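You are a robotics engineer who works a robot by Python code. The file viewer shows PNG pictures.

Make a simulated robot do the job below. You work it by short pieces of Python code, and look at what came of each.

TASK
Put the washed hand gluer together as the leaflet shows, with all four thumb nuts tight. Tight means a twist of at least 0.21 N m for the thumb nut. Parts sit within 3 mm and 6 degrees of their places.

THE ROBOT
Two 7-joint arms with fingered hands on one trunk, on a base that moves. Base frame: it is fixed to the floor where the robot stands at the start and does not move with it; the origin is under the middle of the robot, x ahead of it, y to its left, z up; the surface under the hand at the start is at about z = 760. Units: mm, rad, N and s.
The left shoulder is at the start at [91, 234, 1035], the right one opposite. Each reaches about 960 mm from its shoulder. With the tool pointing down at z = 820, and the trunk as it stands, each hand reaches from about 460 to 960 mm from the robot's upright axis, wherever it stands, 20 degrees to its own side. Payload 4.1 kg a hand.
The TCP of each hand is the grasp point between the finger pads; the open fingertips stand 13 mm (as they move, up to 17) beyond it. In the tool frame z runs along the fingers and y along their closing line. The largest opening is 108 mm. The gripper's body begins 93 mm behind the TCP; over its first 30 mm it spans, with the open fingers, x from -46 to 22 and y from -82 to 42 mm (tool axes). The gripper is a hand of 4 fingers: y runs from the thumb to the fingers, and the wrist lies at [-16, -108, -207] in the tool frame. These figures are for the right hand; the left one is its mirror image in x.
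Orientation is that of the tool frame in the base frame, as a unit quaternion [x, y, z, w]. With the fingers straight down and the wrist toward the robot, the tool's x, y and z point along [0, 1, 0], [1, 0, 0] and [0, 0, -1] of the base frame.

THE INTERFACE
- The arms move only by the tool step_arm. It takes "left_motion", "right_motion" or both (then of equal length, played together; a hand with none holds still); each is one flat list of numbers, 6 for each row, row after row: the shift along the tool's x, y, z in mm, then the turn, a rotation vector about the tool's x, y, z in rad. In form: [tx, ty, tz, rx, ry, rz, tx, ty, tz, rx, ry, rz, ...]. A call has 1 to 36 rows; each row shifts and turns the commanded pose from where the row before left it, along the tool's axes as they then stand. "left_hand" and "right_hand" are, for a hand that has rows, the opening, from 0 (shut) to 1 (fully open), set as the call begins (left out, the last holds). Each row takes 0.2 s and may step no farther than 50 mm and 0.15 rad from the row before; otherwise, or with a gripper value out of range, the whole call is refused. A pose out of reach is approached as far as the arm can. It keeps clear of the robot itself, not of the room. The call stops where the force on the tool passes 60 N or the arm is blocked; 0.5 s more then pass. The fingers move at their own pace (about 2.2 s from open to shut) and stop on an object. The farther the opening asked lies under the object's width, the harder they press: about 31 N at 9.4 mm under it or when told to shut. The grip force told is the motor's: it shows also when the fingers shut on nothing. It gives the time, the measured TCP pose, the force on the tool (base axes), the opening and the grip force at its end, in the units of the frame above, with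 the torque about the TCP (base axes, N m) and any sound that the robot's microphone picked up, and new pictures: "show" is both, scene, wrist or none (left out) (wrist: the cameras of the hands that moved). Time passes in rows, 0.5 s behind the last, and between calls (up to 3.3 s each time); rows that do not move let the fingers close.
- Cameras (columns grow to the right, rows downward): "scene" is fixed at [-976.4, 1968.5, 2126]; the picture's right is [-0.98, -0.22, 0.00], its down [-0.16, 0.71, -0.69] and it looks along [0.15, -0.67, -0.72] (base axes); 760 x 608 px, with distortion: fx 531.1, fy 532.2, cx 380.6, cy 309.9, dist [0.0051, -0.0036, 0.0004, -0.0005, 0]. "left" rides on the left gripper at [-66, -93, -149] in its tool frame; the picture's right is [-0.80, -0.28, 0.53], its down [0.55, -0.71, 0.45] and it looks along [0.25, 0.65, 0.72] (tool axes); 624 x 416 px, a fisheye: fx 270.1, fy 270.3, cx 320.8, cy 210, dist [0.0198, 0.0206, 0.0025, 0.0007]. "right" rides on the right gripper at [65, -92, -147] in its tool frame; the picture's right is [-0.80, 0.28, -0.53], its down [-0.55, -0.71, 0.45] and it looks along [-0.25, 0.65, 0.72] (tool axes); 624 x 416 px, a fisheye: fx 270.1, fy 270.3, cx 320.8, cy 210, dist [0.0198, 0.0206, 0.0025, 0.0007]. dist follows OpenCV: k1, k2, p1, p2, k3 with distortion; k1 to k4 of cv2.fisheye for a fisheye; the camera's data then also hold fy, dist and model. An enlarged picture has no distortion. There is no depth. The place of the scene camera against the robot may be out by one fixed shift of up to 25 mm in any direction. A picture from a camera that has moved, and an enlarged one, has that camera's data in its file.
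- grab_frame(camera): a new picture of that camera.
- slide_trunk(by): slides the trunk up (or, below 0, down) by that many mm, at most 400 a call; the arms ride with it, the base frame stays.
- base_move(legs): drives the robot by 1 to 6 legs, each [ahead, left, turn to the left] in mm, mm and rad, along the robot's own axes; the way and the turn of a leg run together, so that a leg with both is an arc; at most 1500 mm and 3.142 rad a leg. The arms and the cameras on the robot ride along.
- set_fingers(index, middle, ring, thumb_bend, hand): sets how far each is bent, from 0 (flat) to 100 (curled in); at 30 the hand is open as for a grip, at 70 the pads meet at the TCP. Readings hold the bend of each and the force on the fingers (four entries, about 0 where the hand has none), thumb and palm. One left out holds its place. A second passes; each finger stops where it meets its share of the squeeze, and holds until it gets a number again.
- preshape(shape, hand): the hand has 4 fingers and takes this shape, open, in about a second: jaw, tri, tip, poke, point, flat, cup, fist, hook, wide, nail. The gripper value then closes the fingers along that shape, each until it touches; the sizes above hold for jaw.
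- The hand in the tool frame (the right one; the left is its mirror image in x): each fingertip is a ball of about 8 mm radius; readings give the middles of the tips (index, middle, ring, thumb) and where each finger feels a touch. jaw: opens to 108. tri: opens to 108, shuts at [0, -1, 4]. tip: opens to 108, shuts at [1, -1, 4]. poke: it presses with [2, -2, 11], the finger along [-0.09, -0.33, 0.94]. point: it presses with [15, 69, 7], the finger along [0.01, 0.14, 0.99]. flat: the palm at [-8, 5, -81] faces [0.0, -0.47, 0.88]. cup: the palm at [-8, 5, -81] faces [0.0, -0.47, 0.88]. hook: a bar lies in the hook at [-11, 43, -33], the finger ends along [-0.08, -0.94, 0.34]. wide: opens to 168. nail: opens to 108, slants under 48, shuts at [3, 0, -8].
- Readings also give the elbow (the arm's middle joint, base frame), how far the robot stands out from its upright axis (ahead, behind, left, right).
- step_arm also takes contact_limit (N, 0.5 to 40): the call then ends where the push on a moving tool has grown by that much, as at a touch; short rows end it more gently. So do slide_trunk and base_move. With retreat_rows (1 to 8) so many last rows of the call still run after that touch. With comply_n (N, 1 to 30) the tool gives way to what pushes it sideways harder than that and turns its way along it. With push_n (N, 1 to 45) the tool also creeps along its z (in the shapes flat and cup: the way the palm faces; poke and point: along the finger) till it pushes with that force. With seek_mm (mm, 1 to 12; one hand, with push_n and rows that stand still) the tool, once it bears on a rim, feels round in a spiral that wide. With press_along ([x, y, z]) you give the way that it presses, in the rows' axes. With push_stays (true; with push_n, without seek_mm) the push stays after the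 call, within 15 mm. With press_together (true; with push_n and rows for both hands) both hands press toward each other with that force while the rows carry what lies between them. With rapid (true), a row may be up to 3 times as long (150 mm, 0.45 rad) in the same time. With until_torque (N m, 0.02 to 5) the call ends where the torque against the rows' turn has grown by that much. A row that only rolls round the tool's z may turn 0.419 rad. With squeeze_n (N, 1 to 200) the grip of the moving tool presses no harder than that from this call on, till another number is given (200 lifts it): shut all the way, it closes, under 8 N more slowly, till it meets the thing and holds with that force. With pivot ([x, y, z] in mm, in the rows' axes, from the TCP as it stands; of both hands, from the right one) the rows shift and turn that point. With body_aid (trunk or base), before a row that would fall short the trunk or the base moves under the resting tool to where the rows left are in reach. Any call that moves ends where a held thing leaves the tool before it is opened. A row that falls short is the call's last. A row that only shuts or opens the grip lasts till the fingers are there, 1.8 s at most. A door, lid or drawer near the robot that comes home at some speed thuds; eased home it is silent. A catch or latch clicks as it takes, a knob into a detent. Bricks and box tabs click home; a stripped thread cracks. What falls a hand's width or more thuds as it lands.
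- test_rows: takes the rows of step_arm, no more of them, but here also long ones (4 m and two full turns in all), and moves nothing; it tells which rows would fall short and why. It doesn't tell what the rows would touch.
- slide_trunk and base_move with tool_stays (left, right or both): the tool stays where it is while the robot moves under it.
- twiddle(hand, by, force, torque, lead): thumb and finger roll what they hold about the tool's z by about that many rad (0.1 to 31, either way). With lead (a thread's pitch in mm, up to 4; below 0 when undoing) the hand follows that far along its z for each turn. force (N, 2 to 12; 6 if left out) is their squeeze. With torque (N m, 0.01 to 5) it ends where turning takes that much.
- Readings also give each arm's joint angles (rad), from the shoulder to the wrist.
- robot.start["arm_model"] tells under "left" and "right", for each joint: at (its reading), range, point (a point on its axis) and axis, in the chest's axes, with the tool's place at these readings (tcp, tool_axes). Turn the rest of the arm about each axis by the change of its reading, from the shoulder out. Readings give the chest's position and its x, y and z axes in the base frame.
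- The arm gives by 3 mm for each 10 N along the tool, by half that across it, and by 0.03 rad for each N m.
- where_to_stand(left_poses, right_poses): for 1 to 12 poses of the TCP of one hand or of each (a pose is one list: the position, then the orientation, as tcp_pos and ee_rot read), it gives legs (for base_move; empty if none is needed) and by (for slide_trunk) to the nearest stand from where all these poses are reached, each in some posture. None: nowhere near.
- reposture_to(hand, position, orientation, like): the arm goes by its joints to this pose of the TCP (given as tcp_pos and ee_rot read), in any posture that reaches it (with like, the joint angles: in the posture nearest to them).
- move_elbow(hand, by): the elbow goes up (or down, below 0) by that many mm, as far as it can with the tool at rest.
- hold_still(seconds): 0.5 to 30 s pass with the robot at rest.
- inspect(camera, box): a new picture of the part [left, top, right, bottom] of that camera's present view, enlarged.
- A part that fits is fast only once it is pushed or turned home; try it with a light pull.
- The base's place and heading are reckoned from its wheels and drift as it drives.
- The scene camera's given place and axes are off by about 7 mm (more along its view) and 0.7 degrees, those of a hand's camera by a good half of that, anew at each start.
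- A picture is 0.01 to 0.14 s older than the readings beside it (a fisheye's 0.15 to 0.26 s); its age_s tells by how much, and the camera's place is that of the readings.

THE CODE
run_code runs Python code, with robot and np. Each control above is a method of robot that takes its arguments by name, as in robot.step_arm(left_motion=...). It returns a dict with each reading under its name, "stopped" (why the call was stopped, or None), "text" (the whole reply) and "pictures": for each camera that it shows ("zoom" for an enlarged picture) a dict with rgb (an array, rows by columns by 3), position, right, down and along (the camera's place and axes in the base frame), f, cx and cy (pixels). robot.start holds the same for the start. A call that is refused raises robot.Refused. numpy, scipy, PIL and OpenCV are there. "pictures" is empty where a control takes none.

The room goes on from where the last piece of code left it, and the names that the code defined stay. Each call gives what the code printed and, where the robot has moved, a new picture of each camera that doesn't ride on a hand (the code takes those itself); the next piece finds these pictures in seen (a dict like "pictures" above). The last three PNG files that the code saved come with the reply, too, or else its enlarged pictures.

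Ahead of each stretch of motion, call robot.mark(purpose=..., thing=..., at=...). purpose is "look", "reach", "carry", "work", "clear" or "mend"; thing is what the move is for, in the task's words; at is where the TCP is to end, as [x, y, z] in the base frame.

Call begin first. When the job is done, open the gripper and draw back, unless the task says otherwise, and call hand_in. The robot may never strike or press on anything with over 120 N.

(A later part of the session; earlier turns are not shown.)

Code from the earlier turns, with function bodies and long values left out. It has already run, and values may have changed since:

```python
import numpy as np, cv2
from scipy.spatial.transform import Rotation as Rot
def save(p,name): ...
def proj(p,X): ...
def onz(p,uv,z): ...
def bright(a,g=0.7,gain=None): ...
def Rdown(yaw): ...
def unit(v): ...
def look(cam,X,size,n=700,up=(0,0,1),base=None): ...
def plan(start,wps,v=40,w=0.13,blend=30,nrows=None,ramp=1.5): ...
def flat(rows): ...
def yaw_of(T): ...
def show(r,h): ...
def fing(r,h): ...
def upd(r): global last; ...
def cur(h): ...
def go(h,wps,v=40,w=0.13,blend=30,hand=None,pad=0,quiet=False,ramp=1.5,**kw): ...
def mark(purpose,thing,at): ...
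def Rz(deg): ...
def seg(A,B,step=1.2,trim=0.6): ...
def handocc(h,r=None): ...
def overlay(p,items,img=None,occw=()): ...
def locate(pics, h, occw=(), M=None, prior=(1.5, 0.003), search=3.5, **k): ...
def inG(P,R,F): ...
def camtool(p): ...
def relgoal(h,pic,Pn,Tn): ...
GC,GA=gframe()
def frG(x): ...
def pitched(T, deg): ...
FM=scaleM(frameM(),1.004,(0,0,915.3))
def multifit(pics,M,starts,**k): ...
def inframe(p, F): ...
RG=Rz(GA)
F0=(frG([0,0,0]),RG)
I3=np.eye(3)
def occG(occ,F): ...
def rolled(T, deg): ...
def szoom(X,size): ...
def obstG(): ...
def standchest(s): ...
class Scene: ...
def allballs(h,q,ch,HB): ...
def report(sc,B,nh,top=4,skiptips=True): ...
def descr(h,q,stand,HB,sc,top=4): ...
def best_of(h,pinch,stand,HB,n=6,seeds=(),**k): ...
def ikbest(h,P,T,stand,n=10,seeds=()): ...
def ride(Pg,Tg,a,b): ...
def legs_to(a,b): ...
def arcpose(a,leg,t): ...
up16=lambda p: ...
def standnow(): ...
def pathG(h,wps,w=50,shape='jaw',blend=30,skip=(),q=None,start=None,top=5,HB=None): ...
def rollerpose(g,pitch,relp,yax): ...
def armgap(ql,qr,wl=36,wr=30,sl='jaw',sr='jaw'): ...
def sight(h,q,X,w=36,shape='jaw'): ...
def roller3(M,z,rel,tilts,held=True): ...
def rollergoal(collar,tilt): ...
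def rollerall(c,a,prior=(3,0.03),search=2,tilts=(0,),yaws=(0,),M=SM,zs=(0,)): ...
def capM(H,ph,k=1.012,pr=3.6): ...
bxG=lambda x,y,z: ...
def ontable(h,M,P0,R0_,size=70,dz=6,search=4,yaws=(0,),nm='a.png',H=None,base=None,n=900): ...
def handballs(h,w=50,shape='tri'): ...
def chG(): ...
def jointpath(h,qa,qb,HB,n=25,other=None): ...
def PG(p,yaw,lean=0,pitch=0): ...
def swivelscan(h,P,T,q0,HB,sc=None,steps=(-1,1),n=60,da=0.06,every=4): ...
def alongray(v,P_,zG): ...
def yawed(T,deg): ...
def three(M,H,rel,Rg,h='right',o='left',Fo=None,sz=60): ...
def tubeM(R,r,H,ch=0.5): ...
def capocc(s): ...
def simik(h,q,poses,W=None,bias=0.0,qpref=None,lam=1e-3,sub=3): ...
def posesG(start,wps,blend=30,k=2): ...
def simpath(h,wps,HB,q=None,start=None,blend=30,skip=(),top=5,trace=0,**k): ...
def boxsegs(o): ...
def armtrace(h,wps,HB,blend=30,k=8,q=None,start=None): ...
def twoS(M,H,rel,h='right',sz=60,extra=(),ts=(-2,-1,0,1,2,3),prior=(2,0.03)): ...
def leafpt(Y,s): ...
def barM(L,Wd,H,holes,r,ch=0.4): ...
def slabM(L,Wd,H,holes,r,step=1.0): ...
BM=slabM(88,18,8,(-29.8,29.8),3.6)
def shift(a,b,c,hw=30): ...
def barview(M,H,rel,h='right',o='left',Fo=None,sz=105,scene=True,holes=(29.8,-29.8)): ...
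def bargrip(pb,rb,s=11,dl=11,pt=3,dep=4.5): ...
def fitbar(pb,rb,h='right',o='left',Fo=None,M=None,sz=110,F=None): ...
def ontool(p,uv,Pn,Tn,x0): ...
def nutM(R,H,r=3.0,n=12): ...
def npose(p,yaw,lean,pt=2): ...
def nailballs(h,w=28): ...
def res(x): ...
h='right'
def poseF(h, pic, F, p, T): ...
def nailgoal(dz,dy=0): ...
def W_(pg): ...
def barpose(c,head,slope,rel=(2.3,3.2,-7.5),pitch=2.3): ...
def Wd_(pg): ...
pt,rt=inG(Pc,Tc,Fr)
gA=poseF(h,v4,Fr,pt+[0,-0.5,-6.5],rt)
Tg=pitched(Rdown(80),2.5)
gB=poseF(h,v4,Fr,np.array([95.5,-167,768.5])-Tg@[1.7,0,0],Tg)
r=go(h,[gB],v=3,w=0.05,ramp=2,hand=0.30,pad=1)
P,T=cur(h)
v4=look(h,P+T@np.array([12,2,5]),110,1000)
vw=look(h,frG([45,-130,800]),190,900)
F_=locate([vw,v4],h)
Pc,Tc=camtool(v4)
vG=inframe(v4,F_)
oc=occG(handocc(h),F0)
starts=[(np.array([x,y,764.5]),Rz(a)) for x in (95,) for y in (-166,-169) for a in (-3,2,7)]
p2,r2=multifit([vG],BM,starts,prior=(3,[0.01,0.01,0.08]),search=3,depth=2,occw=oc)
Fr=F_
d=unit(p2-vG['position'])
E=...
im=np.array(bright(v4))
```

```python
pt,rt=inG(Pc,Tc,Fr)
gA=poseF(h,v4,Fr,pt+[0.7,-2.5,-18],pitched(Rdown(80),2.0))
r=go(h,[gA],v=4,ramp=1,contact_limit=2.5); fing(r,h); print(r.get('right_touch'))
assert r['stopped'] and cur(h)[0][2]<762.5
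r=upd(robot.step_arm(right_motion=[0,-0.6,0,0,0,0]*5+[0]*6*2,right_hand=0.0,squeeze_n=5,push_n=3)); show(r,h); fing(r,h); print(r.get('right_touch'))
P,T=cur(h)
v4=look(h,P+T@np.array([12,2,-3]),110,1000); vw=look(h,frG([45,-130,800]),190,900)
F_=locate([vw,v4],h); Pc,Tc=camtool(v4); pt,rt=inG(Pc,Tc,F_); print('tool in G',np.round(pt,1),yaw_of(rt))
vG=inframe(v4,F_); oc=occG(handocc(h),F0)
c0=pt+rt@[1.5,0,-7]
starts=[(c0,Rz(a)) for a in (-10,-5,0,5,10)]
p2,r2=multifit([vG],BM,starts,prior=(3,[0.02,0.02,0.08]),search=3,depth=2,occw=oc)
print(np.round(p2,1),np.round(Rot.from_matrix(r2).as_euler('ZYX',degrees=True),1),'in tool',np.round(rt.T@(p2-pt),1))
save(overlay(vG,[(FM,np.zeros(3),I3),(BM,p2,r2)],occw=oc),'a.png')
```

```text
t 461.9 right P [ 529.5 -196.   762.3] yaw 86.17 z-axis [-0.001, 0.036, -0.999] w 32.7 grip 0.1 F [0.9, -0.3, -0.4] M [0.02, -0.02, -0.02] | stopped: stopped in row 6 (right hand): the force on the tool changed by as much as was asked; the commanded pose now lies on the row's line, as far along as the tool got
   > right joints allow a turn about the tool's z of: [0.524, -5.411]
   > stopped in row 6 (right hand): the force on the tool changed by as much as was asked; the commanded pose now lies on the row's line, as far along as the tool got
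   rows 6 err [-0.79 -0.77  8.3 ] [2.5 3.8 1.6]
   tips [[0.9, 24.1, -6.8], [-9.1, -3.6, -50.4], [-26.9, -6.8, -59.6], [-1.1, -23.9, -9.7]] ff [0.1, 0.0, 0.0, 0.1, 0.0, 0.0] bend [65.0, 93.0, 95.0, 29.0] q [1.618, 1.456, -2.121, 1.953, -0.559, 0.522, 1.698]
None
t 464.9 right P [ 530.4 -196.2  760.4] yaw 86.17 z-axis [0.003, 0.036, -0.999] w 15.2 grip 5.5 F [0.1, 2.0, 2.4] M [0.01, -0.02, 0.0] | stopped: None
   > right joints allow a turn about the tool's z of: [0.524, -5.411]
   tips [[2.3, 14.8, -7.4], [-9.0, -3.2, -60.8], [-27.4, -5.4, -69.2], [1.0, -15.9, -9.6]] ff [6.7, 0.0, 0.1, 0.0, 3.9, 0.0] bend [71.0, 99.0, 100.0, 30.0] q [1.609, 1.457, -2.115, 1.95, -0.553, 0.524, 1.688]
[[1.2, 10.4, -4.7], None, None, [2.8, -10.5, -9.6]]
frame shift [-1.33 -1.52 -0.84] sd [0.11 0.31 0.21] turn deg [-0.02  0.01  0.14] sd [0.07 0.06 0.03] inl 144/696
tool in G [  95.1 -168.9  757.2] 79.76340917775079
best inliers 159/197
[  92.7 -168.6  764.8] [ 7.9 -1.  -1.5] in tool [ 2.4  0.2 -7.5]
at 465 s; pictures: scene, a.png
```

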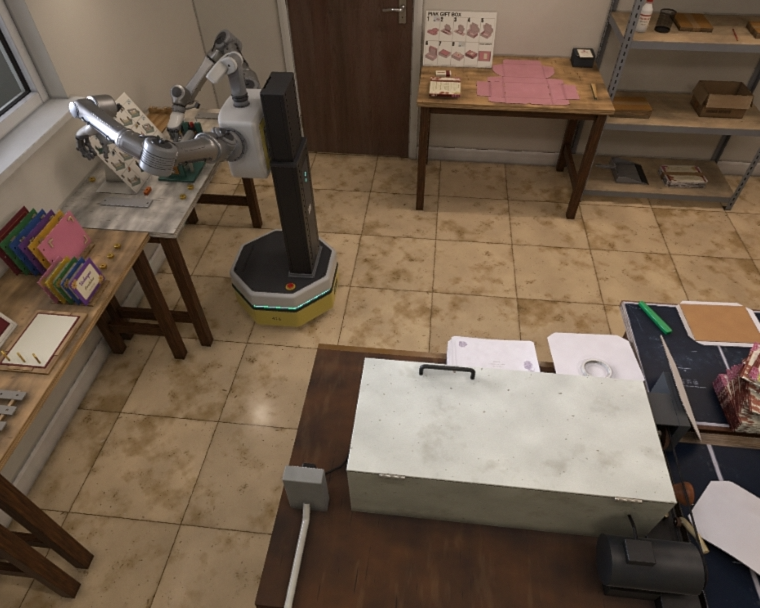

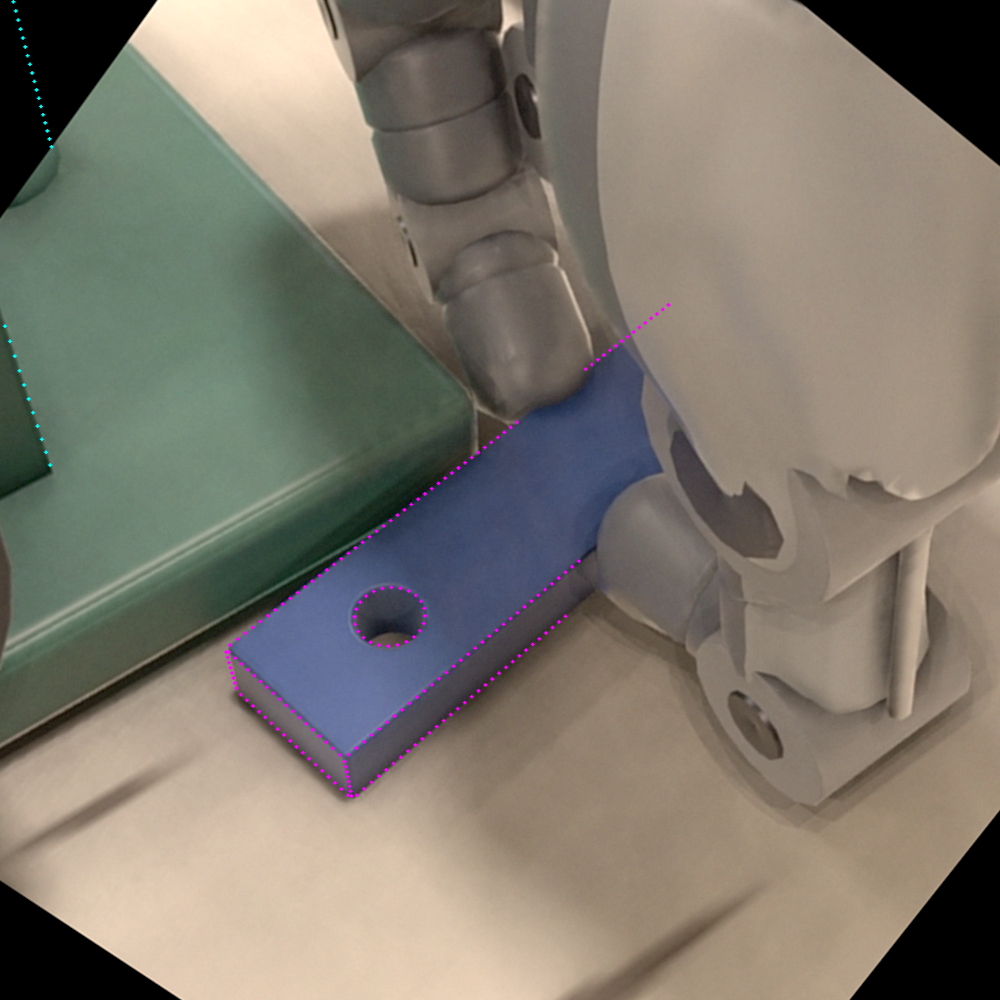

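```python
Fr=F_
T1=pitched(rolled(Rdown(58),3),2.0)
w1=poseF(h,v4,Fr,pt+[0.5,-1.5,24],rt); w2=poseF(h,v4,Fr,np.array([98.5,-157,790.0])-T1@[2.2,0,-7.5],T1)
mark('carry','second blue bar',w2[0])
r=go(h,[w1,w2],v=8,w=0.07,blend=6,ramp=2,pad=1); fing(r,h); print(r.get('right_touch'))
rel_b=(rt.T@(p2-pt),rt.T@r2)
P,T=cur(h)
v4=look(h,P+T@np.array([12,2,0]),110,1000); vw=look(h,frG([45,-130,800]),190,900)
F_=locate([vw,v4],h); Pc,Tc=camtool(v4); pt,rt=inG(Pc,Tc,F_); print('tool in G',np.round(pt,1),yaw_of(rt))
vG=inframe(v4,F_); oc=occG(handocc(h),F0)
starts=[(pt+rt@rel_b[0],Rz(a)@rt@rel_b[1]) for a in (-18,-12,-6,0)]
p2,r2=multifit([vG],BM,starts,prior=(3,0.08),search=3,depth=2,occw=oc)
print(np.round(p2,1),np.round(Rot.from_matrix(r2).as_euler('ZYX',degrees=True),1),'in tool',np.round(rt.T@(p2-pt),1))
save(overlay(vG,[(FM,np.zeros(3),I3),(BM,p2,r2)],occw=oc),'a.png')
```

```text
t 466.3 right P [ 528.8 -198.1  775.1] yaw 86.17 z-axis [0.005, 0.038, -0.999] w 8.5 grip 3.6 F [-0.4, 0.7, -0.7] M [-0.04, 0.03, 0.03] | stopped: stopped in row 5 (right hand): the held thing left the tool; the commanded pose is now the measured one
   > right joints allow a turn about the tool's z of: [0.524, -5.411]
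   > stopped in row 5 (right hand): the held thing left the tool; the commanded pose is now the measured one
   rows 12 err [ -6.13 -13.36 -10.67] [ 19.   48.  379.7]
   tips [[3.0, 10.7, -7.7], [-8.8, -2.7, -57.7], [-26.7, -6.1, -66.1], [2.5, -10.1, -10.5]] ff [0.1, 0.1, 0.0, 0.1, 0.0, 0.1] bend [73.0, 97.0, 99.0, 31.0] q [1.644, 1.477, -2.117, 1.955, -0.567, 0.552, 1.717]
None
frame shift [-0.74 -1.76  0.57] sd [0.08 0.21 0.18] turn deg [-0.09 -0.06 -0.13] sd [0.07 0.05 0.03] inl 178/656
tool in G [  94.8 -170.4  771.4] 80.1389861503106
best inliers 103/187
[  89.9 -170.9  774.5] [-1.1 -1.6 -6.2] in tool [ 4.8 -1.3 -3.2]
at 467 s; pictures: scene, a.png
```

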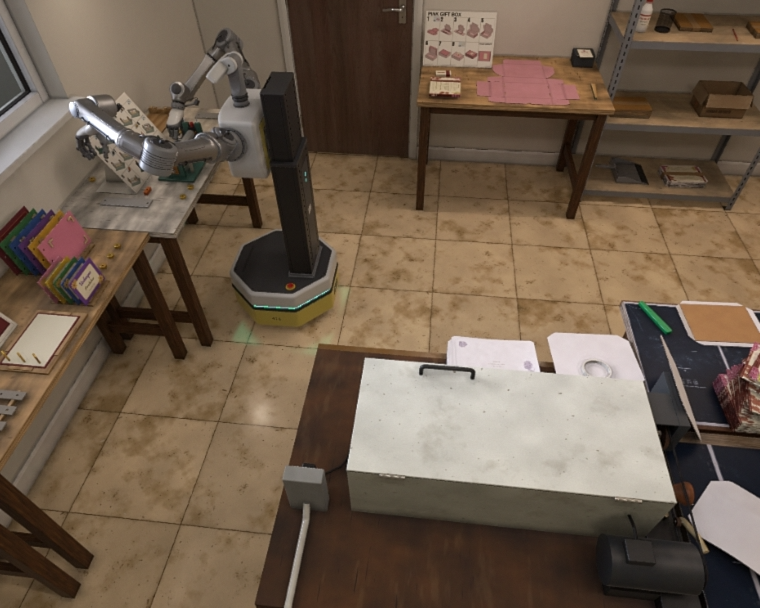

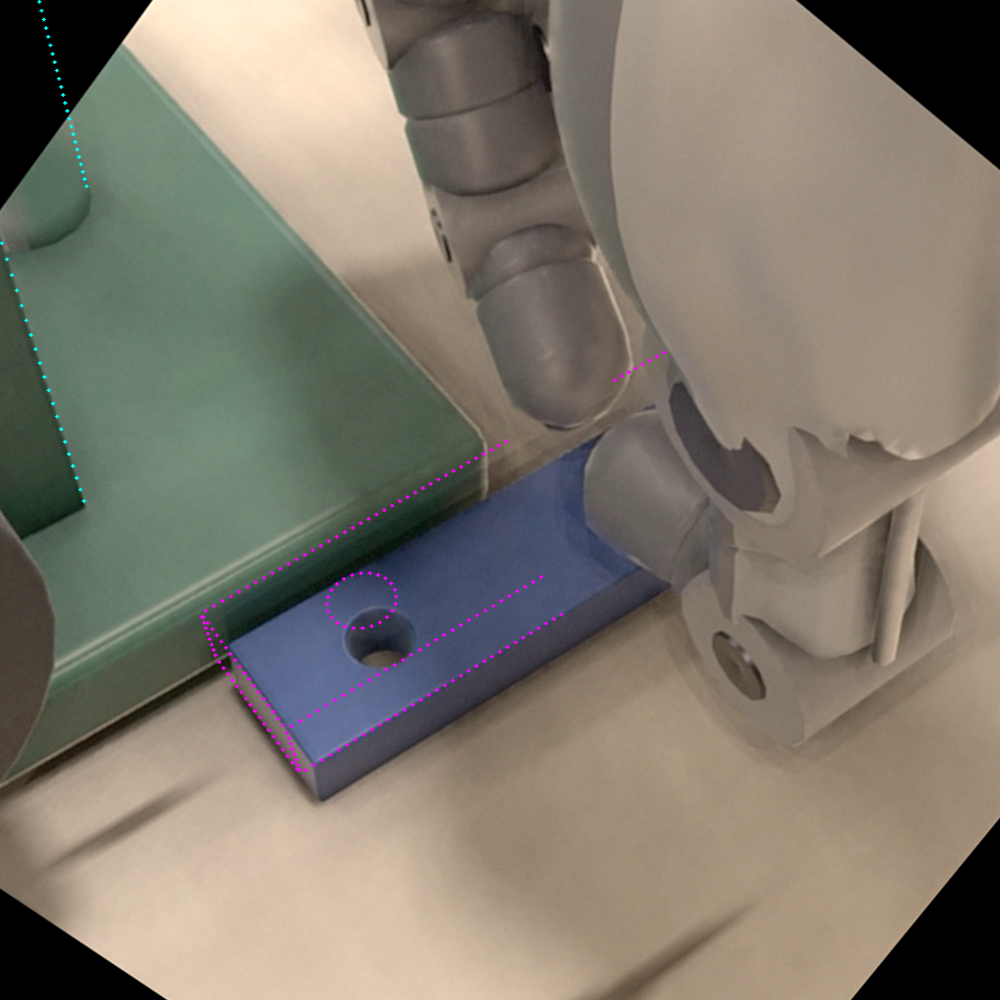

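```python
Fr=F_
def flatfit(vG,c,heads,z=763.5,M=None,oc=None):
    M=BM if M is None else M
    p2,r2=multifit([vG],M,[(np.array([c[0]+dx,c[1]+dy,z]),Rz(a)) for a in heads for dx,dy in ((0,0),(0,-2.5),(0,2.5))],prior=(3,[0.004,0.004,0.08]),search=3,depth=2,occw=oc)
    d=unit(p2-vG['position']); p3=p2+d*(z-p2[2])/d[2]
    print('fit',np.round(p2,1),'at z',np.round(p3,1),'heading %.1f'%np.degrees(np.arctan2(r2[1,0],r2[0,0])))
    save(overlay(vG,[(FM,np.zeros(3),I3),(M,p2,r2)],occw=oc),'a.png'); return p3,r2
p2,r2=flatfit(vG,(93,-168),(-4,-1,2),oc=oc)
print('in tool',np.round(rt.T@(p2-pt),1))
```

```text
best inliers 168/203
fit [  92.  -170.3  763.9] at z [  92.2 -170.1  763.5] heading -0.5
in tool [ 2.7 -0.4  7.8]
at 467 s; pictures: a.png
```

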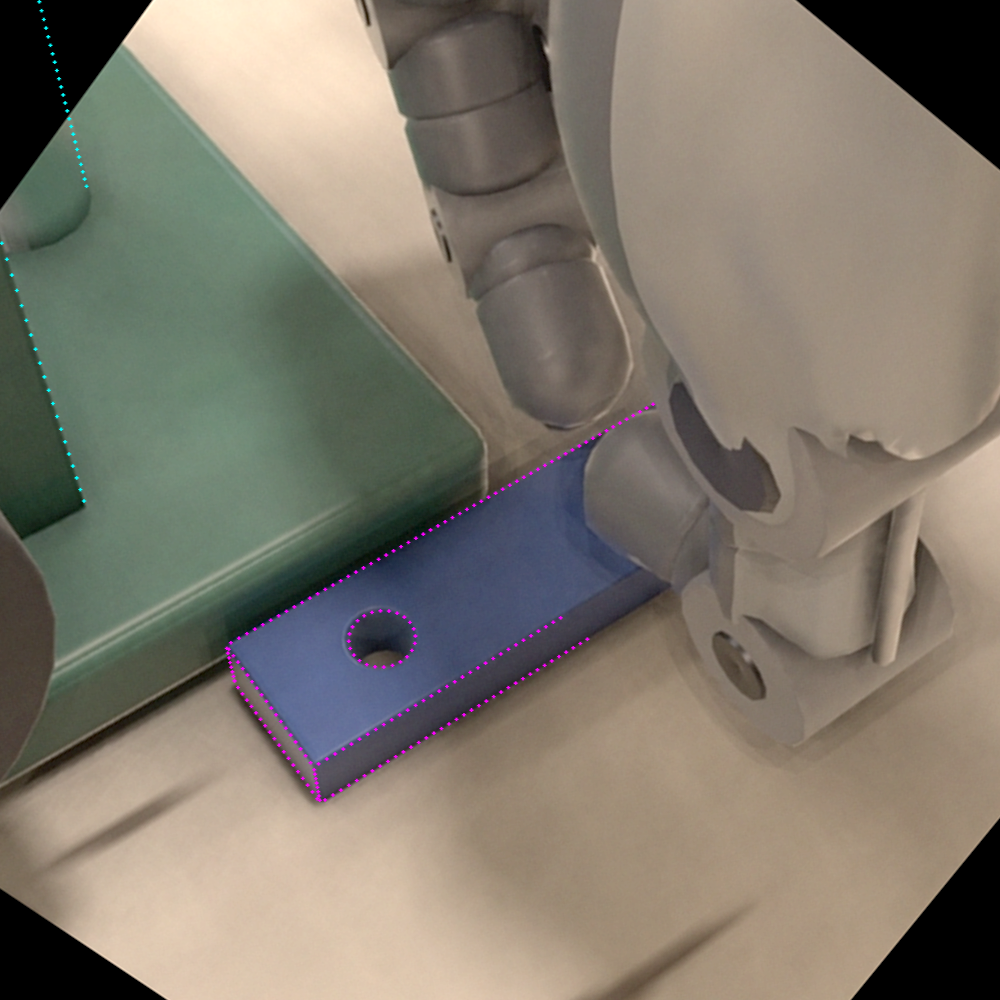

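```python
P,T=cur(h)
dz=762.0-P[2]
a1=(P+RG@[0.3,-0.3,-1.5],T); a2=(P+RG@[0.8,-1,dz],T); a3=(P+RG@[0.5,-24,dz],T)
rows=np.vstack([plan((P,T),[a1],v=0.6,ramp=1),plan(a1,[a2,a3],v=5,blend=2,ramp=1.5),np.zeros((1,6))])
mark('mend','second blue bar',a3[0])
r=upd(robot.step_arm(right_motion=flat(rows),right_hand=0.28,contact_limit=5)); show(r,h); fing(r,h)
def view2(h,relpt,size=110,fpt=(45,-130,800),fsize=190):
    P,T=cur(h); v_=look(h,P+T@np.array(relpt,float),size,1000); vw_=look(h,frG(fpt),fsize,900)
    F_=locate([vw_,v_],h); Pc,Tc=camtool(v_); pt,rt=inG(Pc,Tc,F_); print('tool in G',np.round(pt,1),'yaw %.1f'%yaw_of(rt))
    return v_,inframe(v_,F_),F_,pt,rt,occG(handocc(h),F0)
v4,vG,Fr,pt,rt,oc=view2(h,(12,4,-3))
p2,r2=flatfit(vG,(pt+rt@[2,6,0])[:2],(-18,-13,-9,-5,-1),oc=oc); print('in tool',np.round(rt.T@(p2-pt),1))
```

```text
t 470.1 right P [ 532.3 -223.7  761.8] yaw 86.17 z-axis [0.001, 0.036, -0.999] w 30.2 grip 0.0 F [-0.3, -0.1, -0.1] M [-0.02, 0.05, -0.02] | stopped: None
   > right joints allow a turn about the tool's z of: [0.524, -5.411]
   tips [[1.3, 23.3, -7.5], [-9.6, -4.7, -50.9], [-27.2, -6.6, -60.0], [0.3, -23.0, -9.8]] ff [0.6, 0.0, 0.0, 0.1, 0.0, 0.1] bend [67.0, 93.0, 95.0, 29.0] q [1.585, 1.506, -2.096, 1.922, -0.545, 0.581, 1.641]
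frame shift [-0.65 -3.97 -0.57] sd [0.12 0.24 0.18] turn deg [ 0.06  0.01 -0.15] sd [0.04 0.06 0.04] inl 162/698
tool in G [  94.8 -192.7  759.1] yaw 80.1
best inliers 169/249
fit [  90.3 -184.6  764.6] at z [  90.9 -183.9  763.5] heading -7.1
in tool [ 5.4  8.2 -4.1]
at 470 s; pictures: scene, a.png
```

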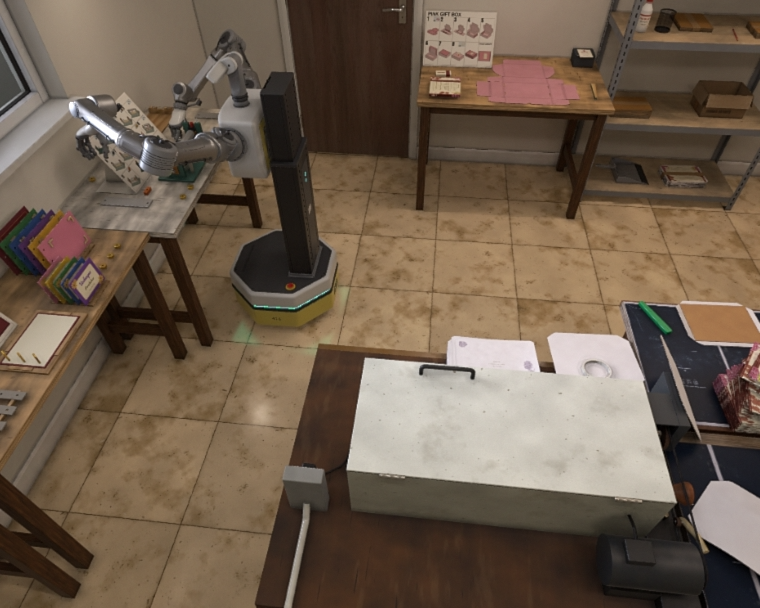

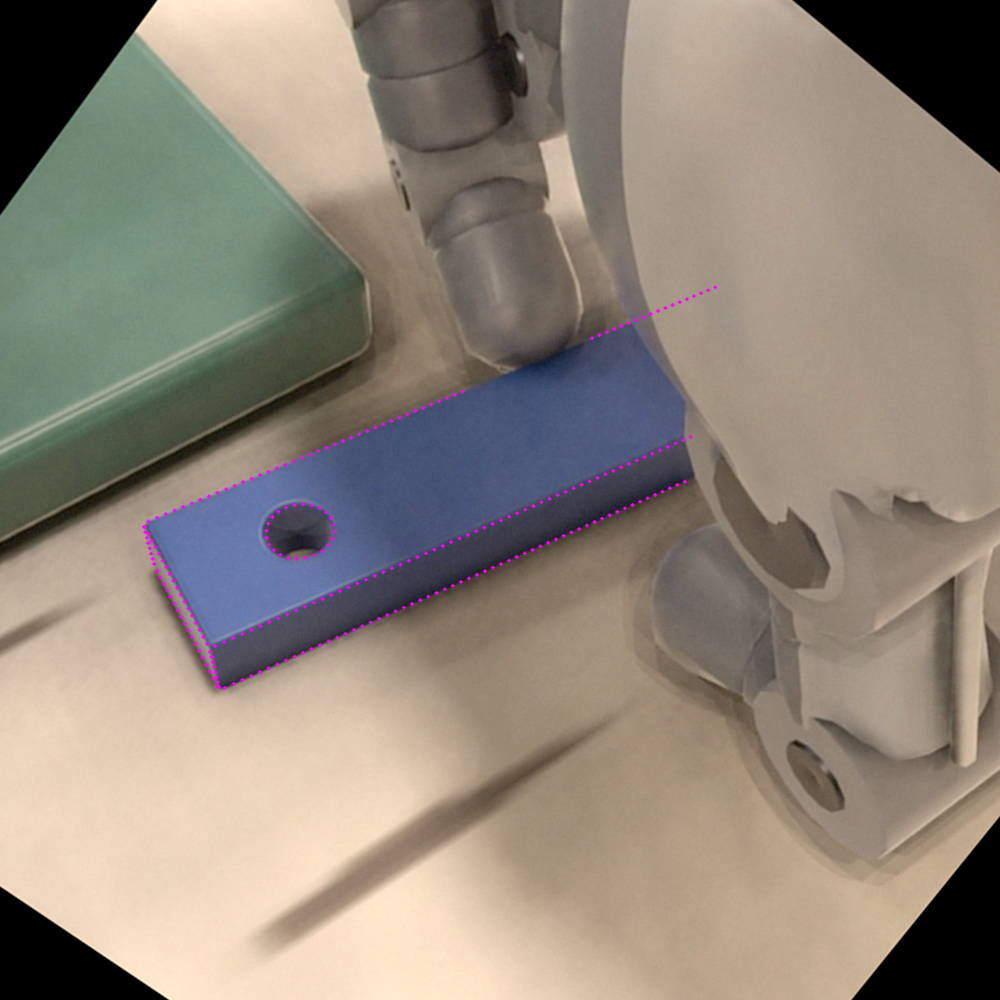

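```python
P,T=cur(h)
a3=(P+RG@[-0.5,-12,0],Rz(-3)@T)
r=go(h,[a3],v=5,ramp=1.5,pad=1,contact_limit=5); fing(r,h)
v4,vG,Fr,pt,rt,oc=view2(h,(12,4,-3))
p2,r2=flatfit(vG,(pt+rt@[5,8,0])[:2],(-18,-15,-12,-9),z=764,oc=oc); print('in tool',np.round(rt.T@(p2-pt),1))
```

```text
t 471.4 right P [ 533.5 -234.8  763.5] yaw 83.07 z-axis [0.002, 0.038, -0.999] w 29.3 grip 0.0 F [0.7, 0.0, 0.4] M [0.0, 0.0, -0.02] | stopped: None
   > right joints allow a turn about the tool's z of: [0.524, -5.411]
   rows 5 err [0.46 0.88 1.7 ] [ 2.1  0.8 -1.7]
   tips [[1.3, 22.8, -6.5], [-9.6, -4.7, -50.9], [-27.2, -6.6, -60.0], [0.3, -23.0, -9.8]] ff [0.4, 0.0, 0.0, 0.0, 0.0, 0.0] bend [67.0, 93.0, 95.0, 29.0] q [1.585, 1.538, -2.105, 1.929, -0.548, 0.567, 1.663]
frame shift [-1.12 -0.82  2.23] sd [0.11 0.27 0.42] turn deg [ 0.26  0.   -0.14] sd [0.07 0.06 0.03] inl 125/613
tool in G [  94.1 -206.7  757.1] yaw 77.0
best inliers 189/243
fit [  89.5 -198.   761.9] at z [  88.3 -199.4  764. ] heading -15.0
in tool [ 7.3  6.1 -6.7]
at 471 s; pictures: scene, a.png
```

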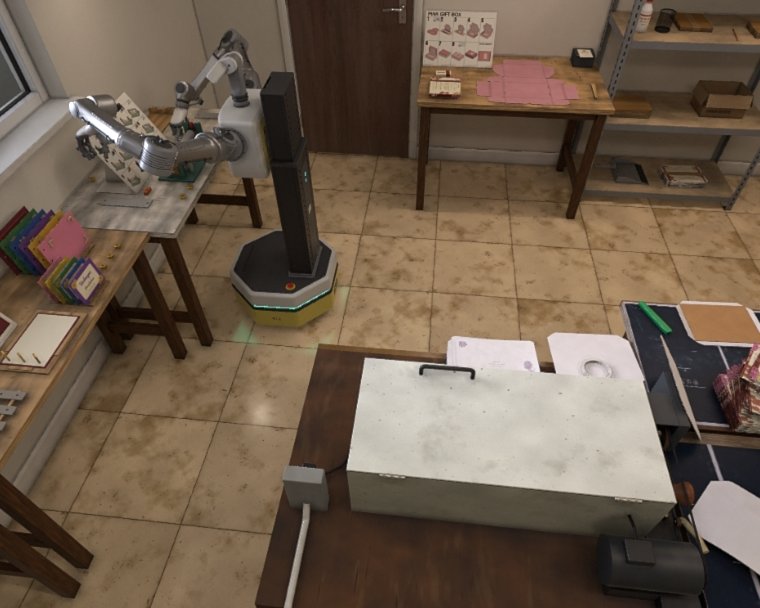

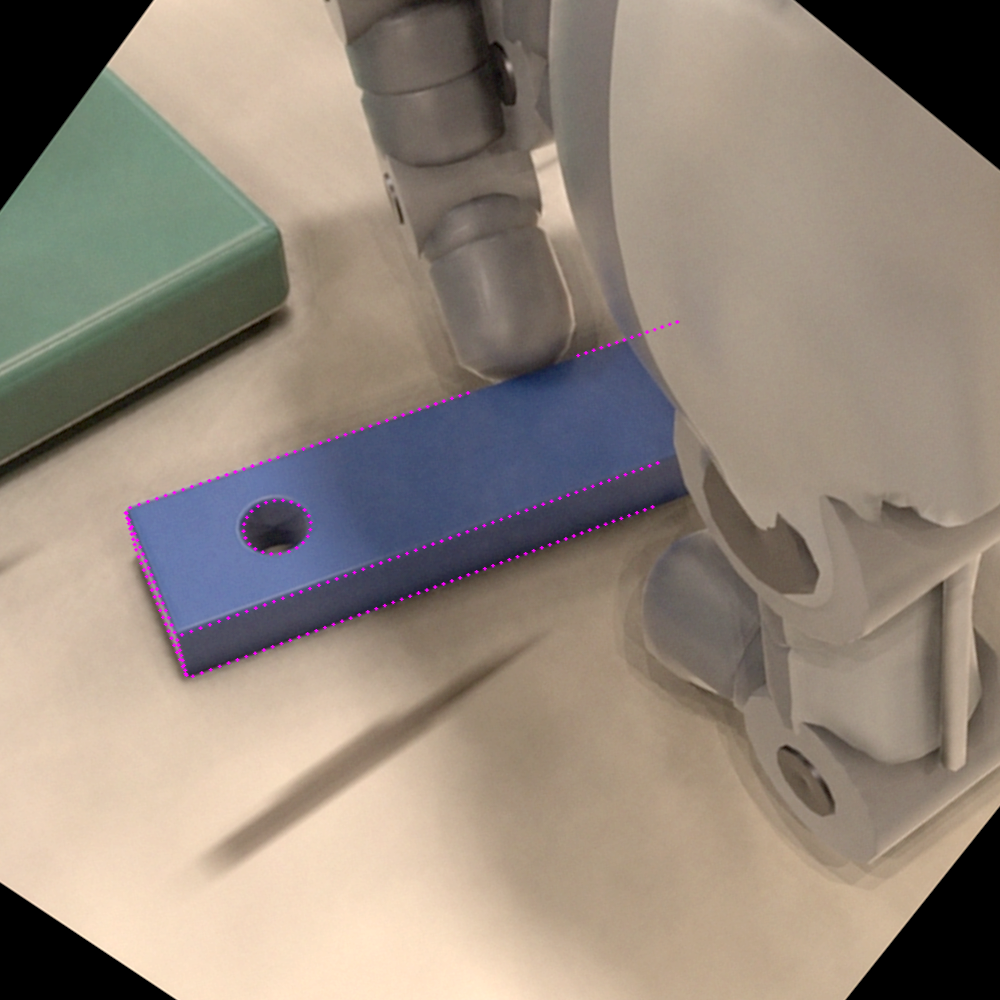

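```python
d=unit(p2-vG['position']); pr=p2+d*(762.0-p2[2])/d[2]; print('raw in tool',np.round(rt.T@(pr-pt),1))
Tg=pitched(Rdown(75),2.3)
gA=poseF(h,v4,Fr,np.r_[pr[:2],pt[2]-0.8]-np.r_[(Tg@[1.6,0,-7.5])[:2],0],Tg)
mark('reach','second blue bar',gA[0])
r=go(h,[gA],v=4,ramp=1,pad=1); fing(r,h)
v4,vG,Fr,pt,rt,oc=view2(h,(12,0,-3))
p2,r2=flatfit(vG,(pt+rt@[1.6,0,0])[:2],(-17,-15,-13),z=763.5,oc=oc); print('in tool',np.round(rt.T@(p2-pt),1))
```

```text
raw in tool [ 6.5  7.5 -4.7]
t 472.5 right P [ 529.9 -226.6  761.9] yaw 81.12 z-axis [0.006, 0.046, -0.999] w 30.3 grip 0.1 F [0.5, 0.0, 0.1] M [-0.02, 0.0, 0.01] | stopped: None
   > right joints allow a turn about the tool's z of: [0.524, -5.411]
   rows 5 err [ 0.25  0.08 -0.85] [0.  1.2 1.8]
   tips [[1.0, 23.1, -7.8], [-9.6, -4.7, -50.9], [-27.2, -6.6, -60.0], [0.3, -23.0, -9.8]] ff [0.0, 0.0, 0.1, 0.1, 0.0, 0.1] bend [66.0, 93.0, 95.0, 29.0] q [1.588, 1.538, -2.112, 1.958, -0.557, 0.517, 1.703]
frame shift [-0.74  0.14  4.99] sd [0.15 0.28 0.29] turn deg [ 0.22 -0.22 -0.06] sd [0.06 0.08 0.04] inl 109/586
tool in G [  91.1 -199.9  753.6] yaw 74.9
best inliers 182/227
fit [  88. -198.  760.] at z [  86.  -200.   763.5] heading -16.0
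in tool [ 5.  -1.  -9.9]
at 473 s; pictures: scene, a.png
```

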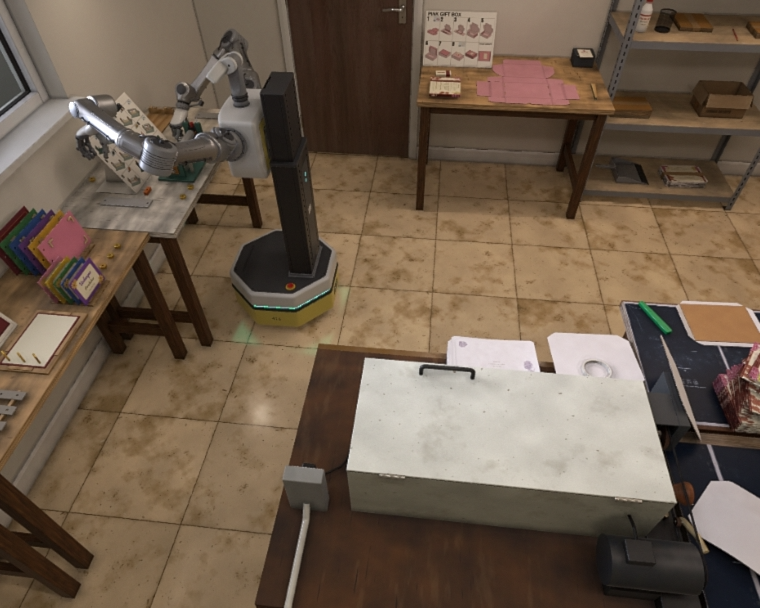

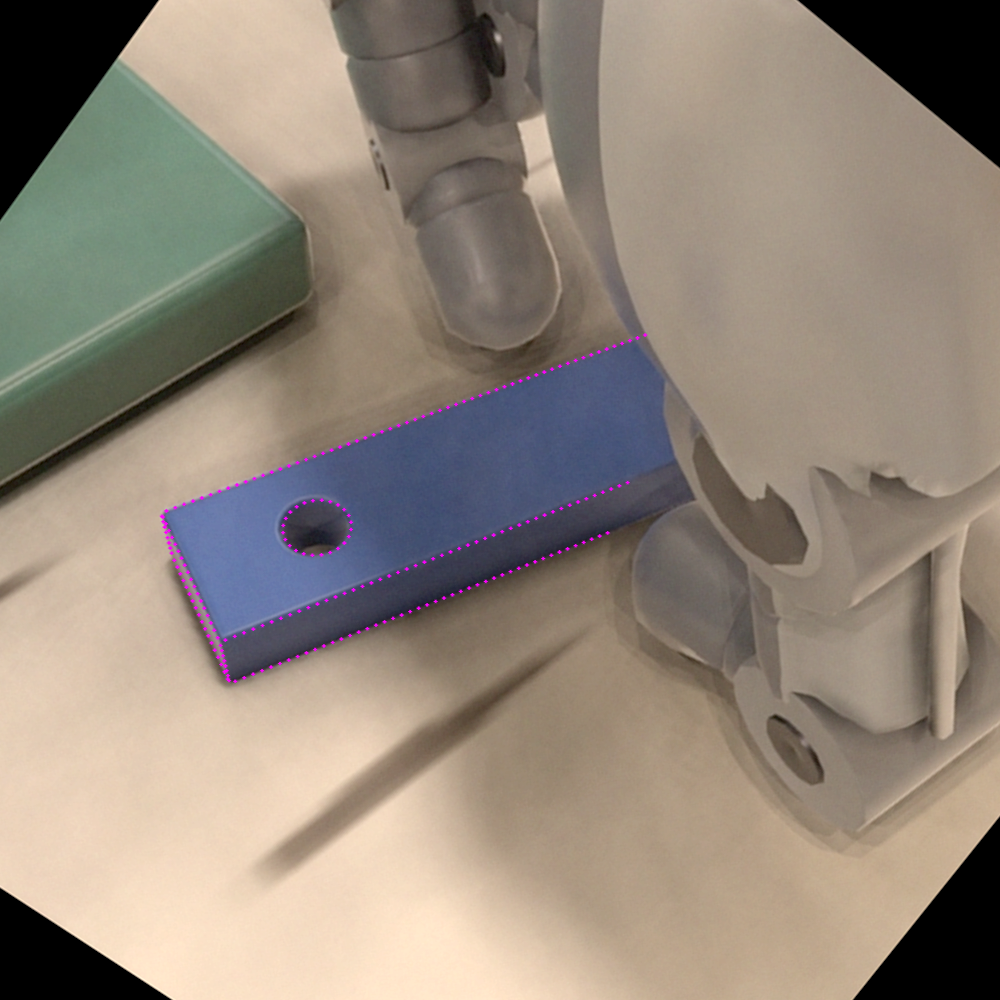

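```python
r=upd(robot.step_arm(right_motion=[1.0,0.3,0.5,0,0,0.008]*2)); show(r,h)
r=upd(robot.step_arm(right_motion=[0]*6*7,right_hand=0.0,squeeze_n=6,push_n=3)); show(r,h); fing(r,h); print(r.get('right_touch'))
P,T=cur(h); v4=look(h,P+T@np.array([12,0,-3.]),110,1000); Pc,Tc=camtool(v4)
Pb,Rb=multifit(v4,BM,[(Pc+Tc@[1.7,0,-7.3],RG@Rz(a)) for a in (-18,-16,-14)],prior=(2,[0.01,0.01,0.05]),search=3,depth=2,occw=handocc(h))
rel_b=(Tc.T@(Pb-Pc),Tc.T@Rb); print(np.round(rel_b[0],1),'bar heading',np.degrees(np.arctan2(Rb[1,0],Rb[0,0]))-GA,'tool yaw',yaw_of(Tc)-GA)
save(overlay(v4,[(BM,Pb,Rb)],occw=handocc(h)),'a.png')
vv=inframe(v4,F0); print('corner',np.round(onz(vv,(300,222),770.5),1))
```

```text
t 473.2 right P [ 529.1 -226.5  761.1] yaw 80.31 z-axis [0.01, 0.045, -0.999] w 30.1 grip 0.0 F [1.1, -0.8, 3.3] M [-0.08, 0.02, 0.05] | stopped: None
   > right joints allow a turn about the tool's z of: [0.524, -5.411]
t 475.5 right P [ 527.8 -225.2  760.2] yaw 80.20 z-axis [0.01, 0.045, -0.999] w 16.2 grip 6.1 F [0.6, -1.2, 2.2] M [-0.06, 0.02, 0.02] | stopped: None
   > right joints allow a turn about the tool's z of: [0.524, -5.585]
   tips [[1.9, 13.8, -7.7], [-9.2, -3.2, -62.8], [-27.4, -4.5, -70.4], [1.2, -15.7, -10.1]] ff [5.4, 0.1, 0.0, 0.0, 6.4, 0.1] bend [72.0, 100.0, 100.0, 30.0] q [1.585, 1.543, -2.115, 1.97, -0.564, 0.496, 1.712]
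[[3.4, 8.8, -6.9], None, None, [3.1, -10.7, -6.4]]
best inliers 164/196
[ 0.3 -0.2 -7.9] bar heading -15.228357925473636 tool yaw 74.14249545235336
corner [  80.5 -156.7  770.5]
at 476 s; pictures: scene, a.png
```

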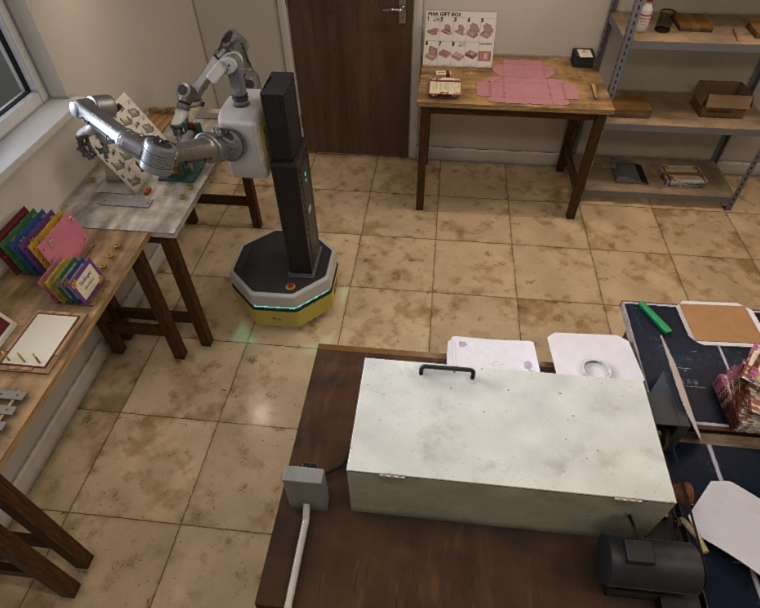

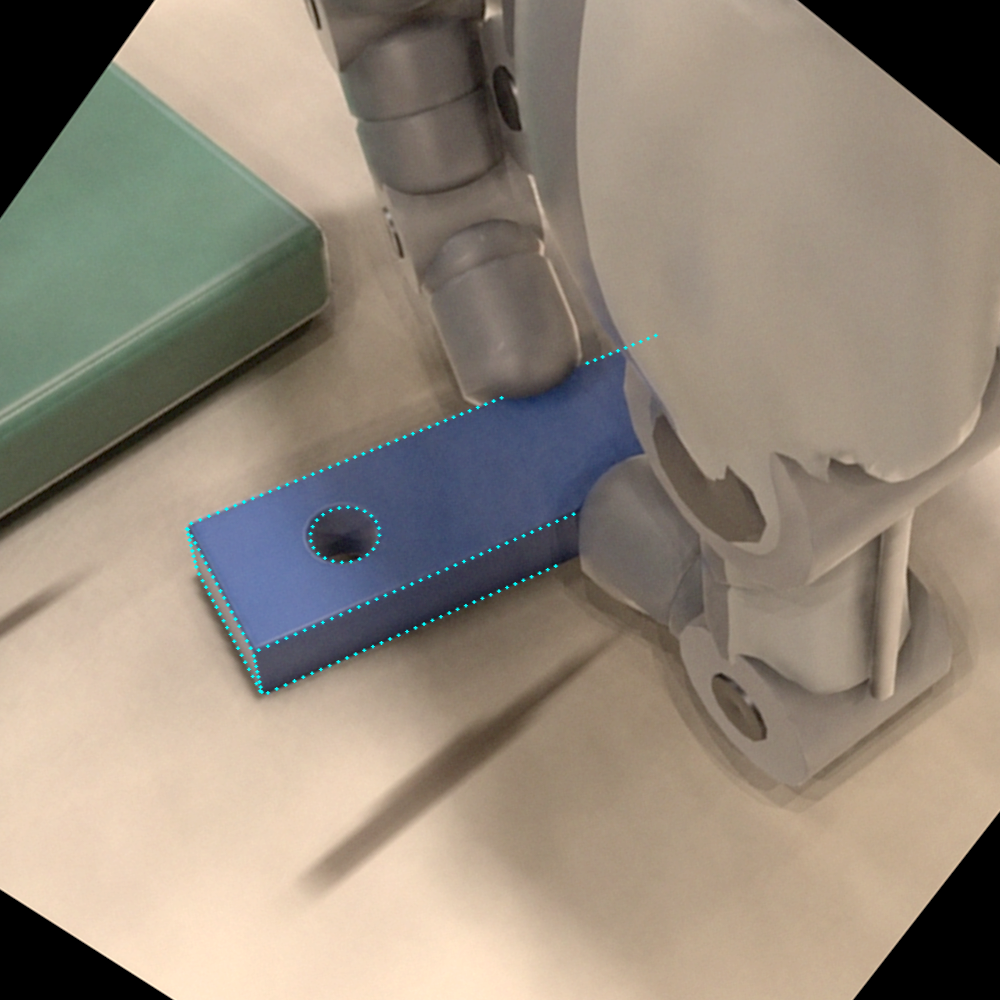

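```python
Cn=onz(v4,(321,229),Pb[2]+6.5); print('corner rel',np.round(RG.T@(Cn-Pb),1))
def leanpose(dz,slope):
    Rb_=RG@Rz(-25)@Rot.from_euler('y',slope,degrees=True).as_matrix(); c=Cn+RG@[13.5,0.8,dz]
    Tn=Rb_@rel_b[1].T; return relgoal(h,v4,c-Tn@rel_b[0],Tn)
P,T=cur(h)
w1=(P+[0,0,26],T); w2=leanpose(17.5,4); w3=leanpose(0.5,9)
print(np.round(RG.T@(w2[0]-P),1),np.round(RG.T@(w3[0]-P),1))
mark('carry','second blue bar',w3[0])
r=go(h,[w1,w2],v=9,w=0.07,blend=6,ramp=2); fing(r,h); print(r.get('right_touch'))
if not r['stopped']:
    r=go(h,[w3],v=4,w=0.03,ramp=1,contact_limit=2.5); fing(r,h); print(r.get('right_touch'))
v4,vG,Fr,pt,rt,oc=view2(h,(12,0,-3))
starts=[(pt+rt@rel_b[0],Rz(-25)@Rot.from_euler('y',s,degrees=True).as_matrix()) for s in (6,10,14)]
p2,r2=multifit([vG],BM,starts,prior=(3,0.08),search=3,depth=2,occw=oc)
print(np.round(p2,1),np.round(Rot.from_matrix(r2).as_euler('ZYX',degrees=True),1),'in tool',np.round(rt.T@(p2-pt),1))
print('corners',[np.round(p2+r2@[x,y,-8],1).tolist() for x in (-44,44) for y in (-9,9)])
save(overlay(vG,[(FM,np.zeros(3),I3),(BM,p2,r2)],occw=oc),'a.png')
```

```text
corner rel [-5.4 39.1  6.5]
[ 7.7 40.1 24. ] [ 7.1 40.4  7.1]
t 477.8 right P [ 532.6 -185.1  782.7] yaw 70.37 z-axis [-0.044, 0.075, -0.996] w 15.1 grip 6.0 F [0.3, -0.5, -0.9] M [0.02, 0.03, -0.01] | stopped: None
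   > right joints allow a turn about the tool's z of: [0.349, -5.585]
   rows 10 err [ 1.38 -0.49 -1.52] [-2.2 -4.4  2.8]
   tips [[1.9, 13.8, -7.7], [-9.2, -3.2, -62.8], [-27.4, -4.5, -70.4], [1.4, -16.8, -9.2]] ff [4.4, 0.1, 0.0, 0.1, 4.5, 0.1] bend [72.0, 100.0, 100.0, 30.0] q [1.702, 1.489, -2.178, 2.018, -0.604, 0.386, 2.014]
[[2.3, 8.7, -8.1], None, None, [0.8, -9.6, -8.2]]
t 479.3 right P [ 529.9 -184.4  772.8] yaw 69.63 z-axis [-0.112, 0.099, -0.989] w 15.7 grip 5.7 F [-0.4, 0.6, -1.6] M [0.03, -0.01, 0.0] | stopped: stopped in row 5 (right hand): the force on the tool changed by as much as was asked; the commanded pose now lies on the row's line, as far along as the tool got
   > right joints allow a turn about the tool's z of: [0.349, -5.585]
   > stopped in row 5 (right hand): the force on the tool changed by as much as was asked; the commanded pose now lies on the row's line, as far along as the tool got
   rows 5 err [-0.67 -0.01  5.52] [ -6.6 -17.5  -6. ]
   tips [[3.0, 14.6, -6.2], [-9.2, -3.2, -62.8], [-27.5, -3.9, -71.2], [1.0, -14.7, -10.3]] ff [4.0, 0.1, 0.1, 0.0, 4.7, 0.1] bend [72.0, 100.0, 100.0, 31.0] q [1.646, 1.471, -2.147, 1.983, -0.534, 0.435, 1.983]
[[1.8, 9.3, -7.6], None, None, [0.7, -8.6, -8.2]]
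frame shift [-2.39 -1.63 -1.42] sd [0.09 0.19 0.12] turn deg [-0.06 -0.   -0.48] sd [0.14 0.05 0.09] inl 197/619
tool in G [  97.4 -156.9  769.5] yaw 64.0
best inliers 175/207
[  97.1 -159.4  782. ] [-23.1  11.5  -8.2] in tool [  0.9  -1.7 -12.6]
corners [[52.3, -151.2, 784.3], [58.8, -134.6, 781.8], [131.6, -185.0, 766.8], [138.1, -168.5, 764.2]]
at 479 s; pictures: scene, a.png
```

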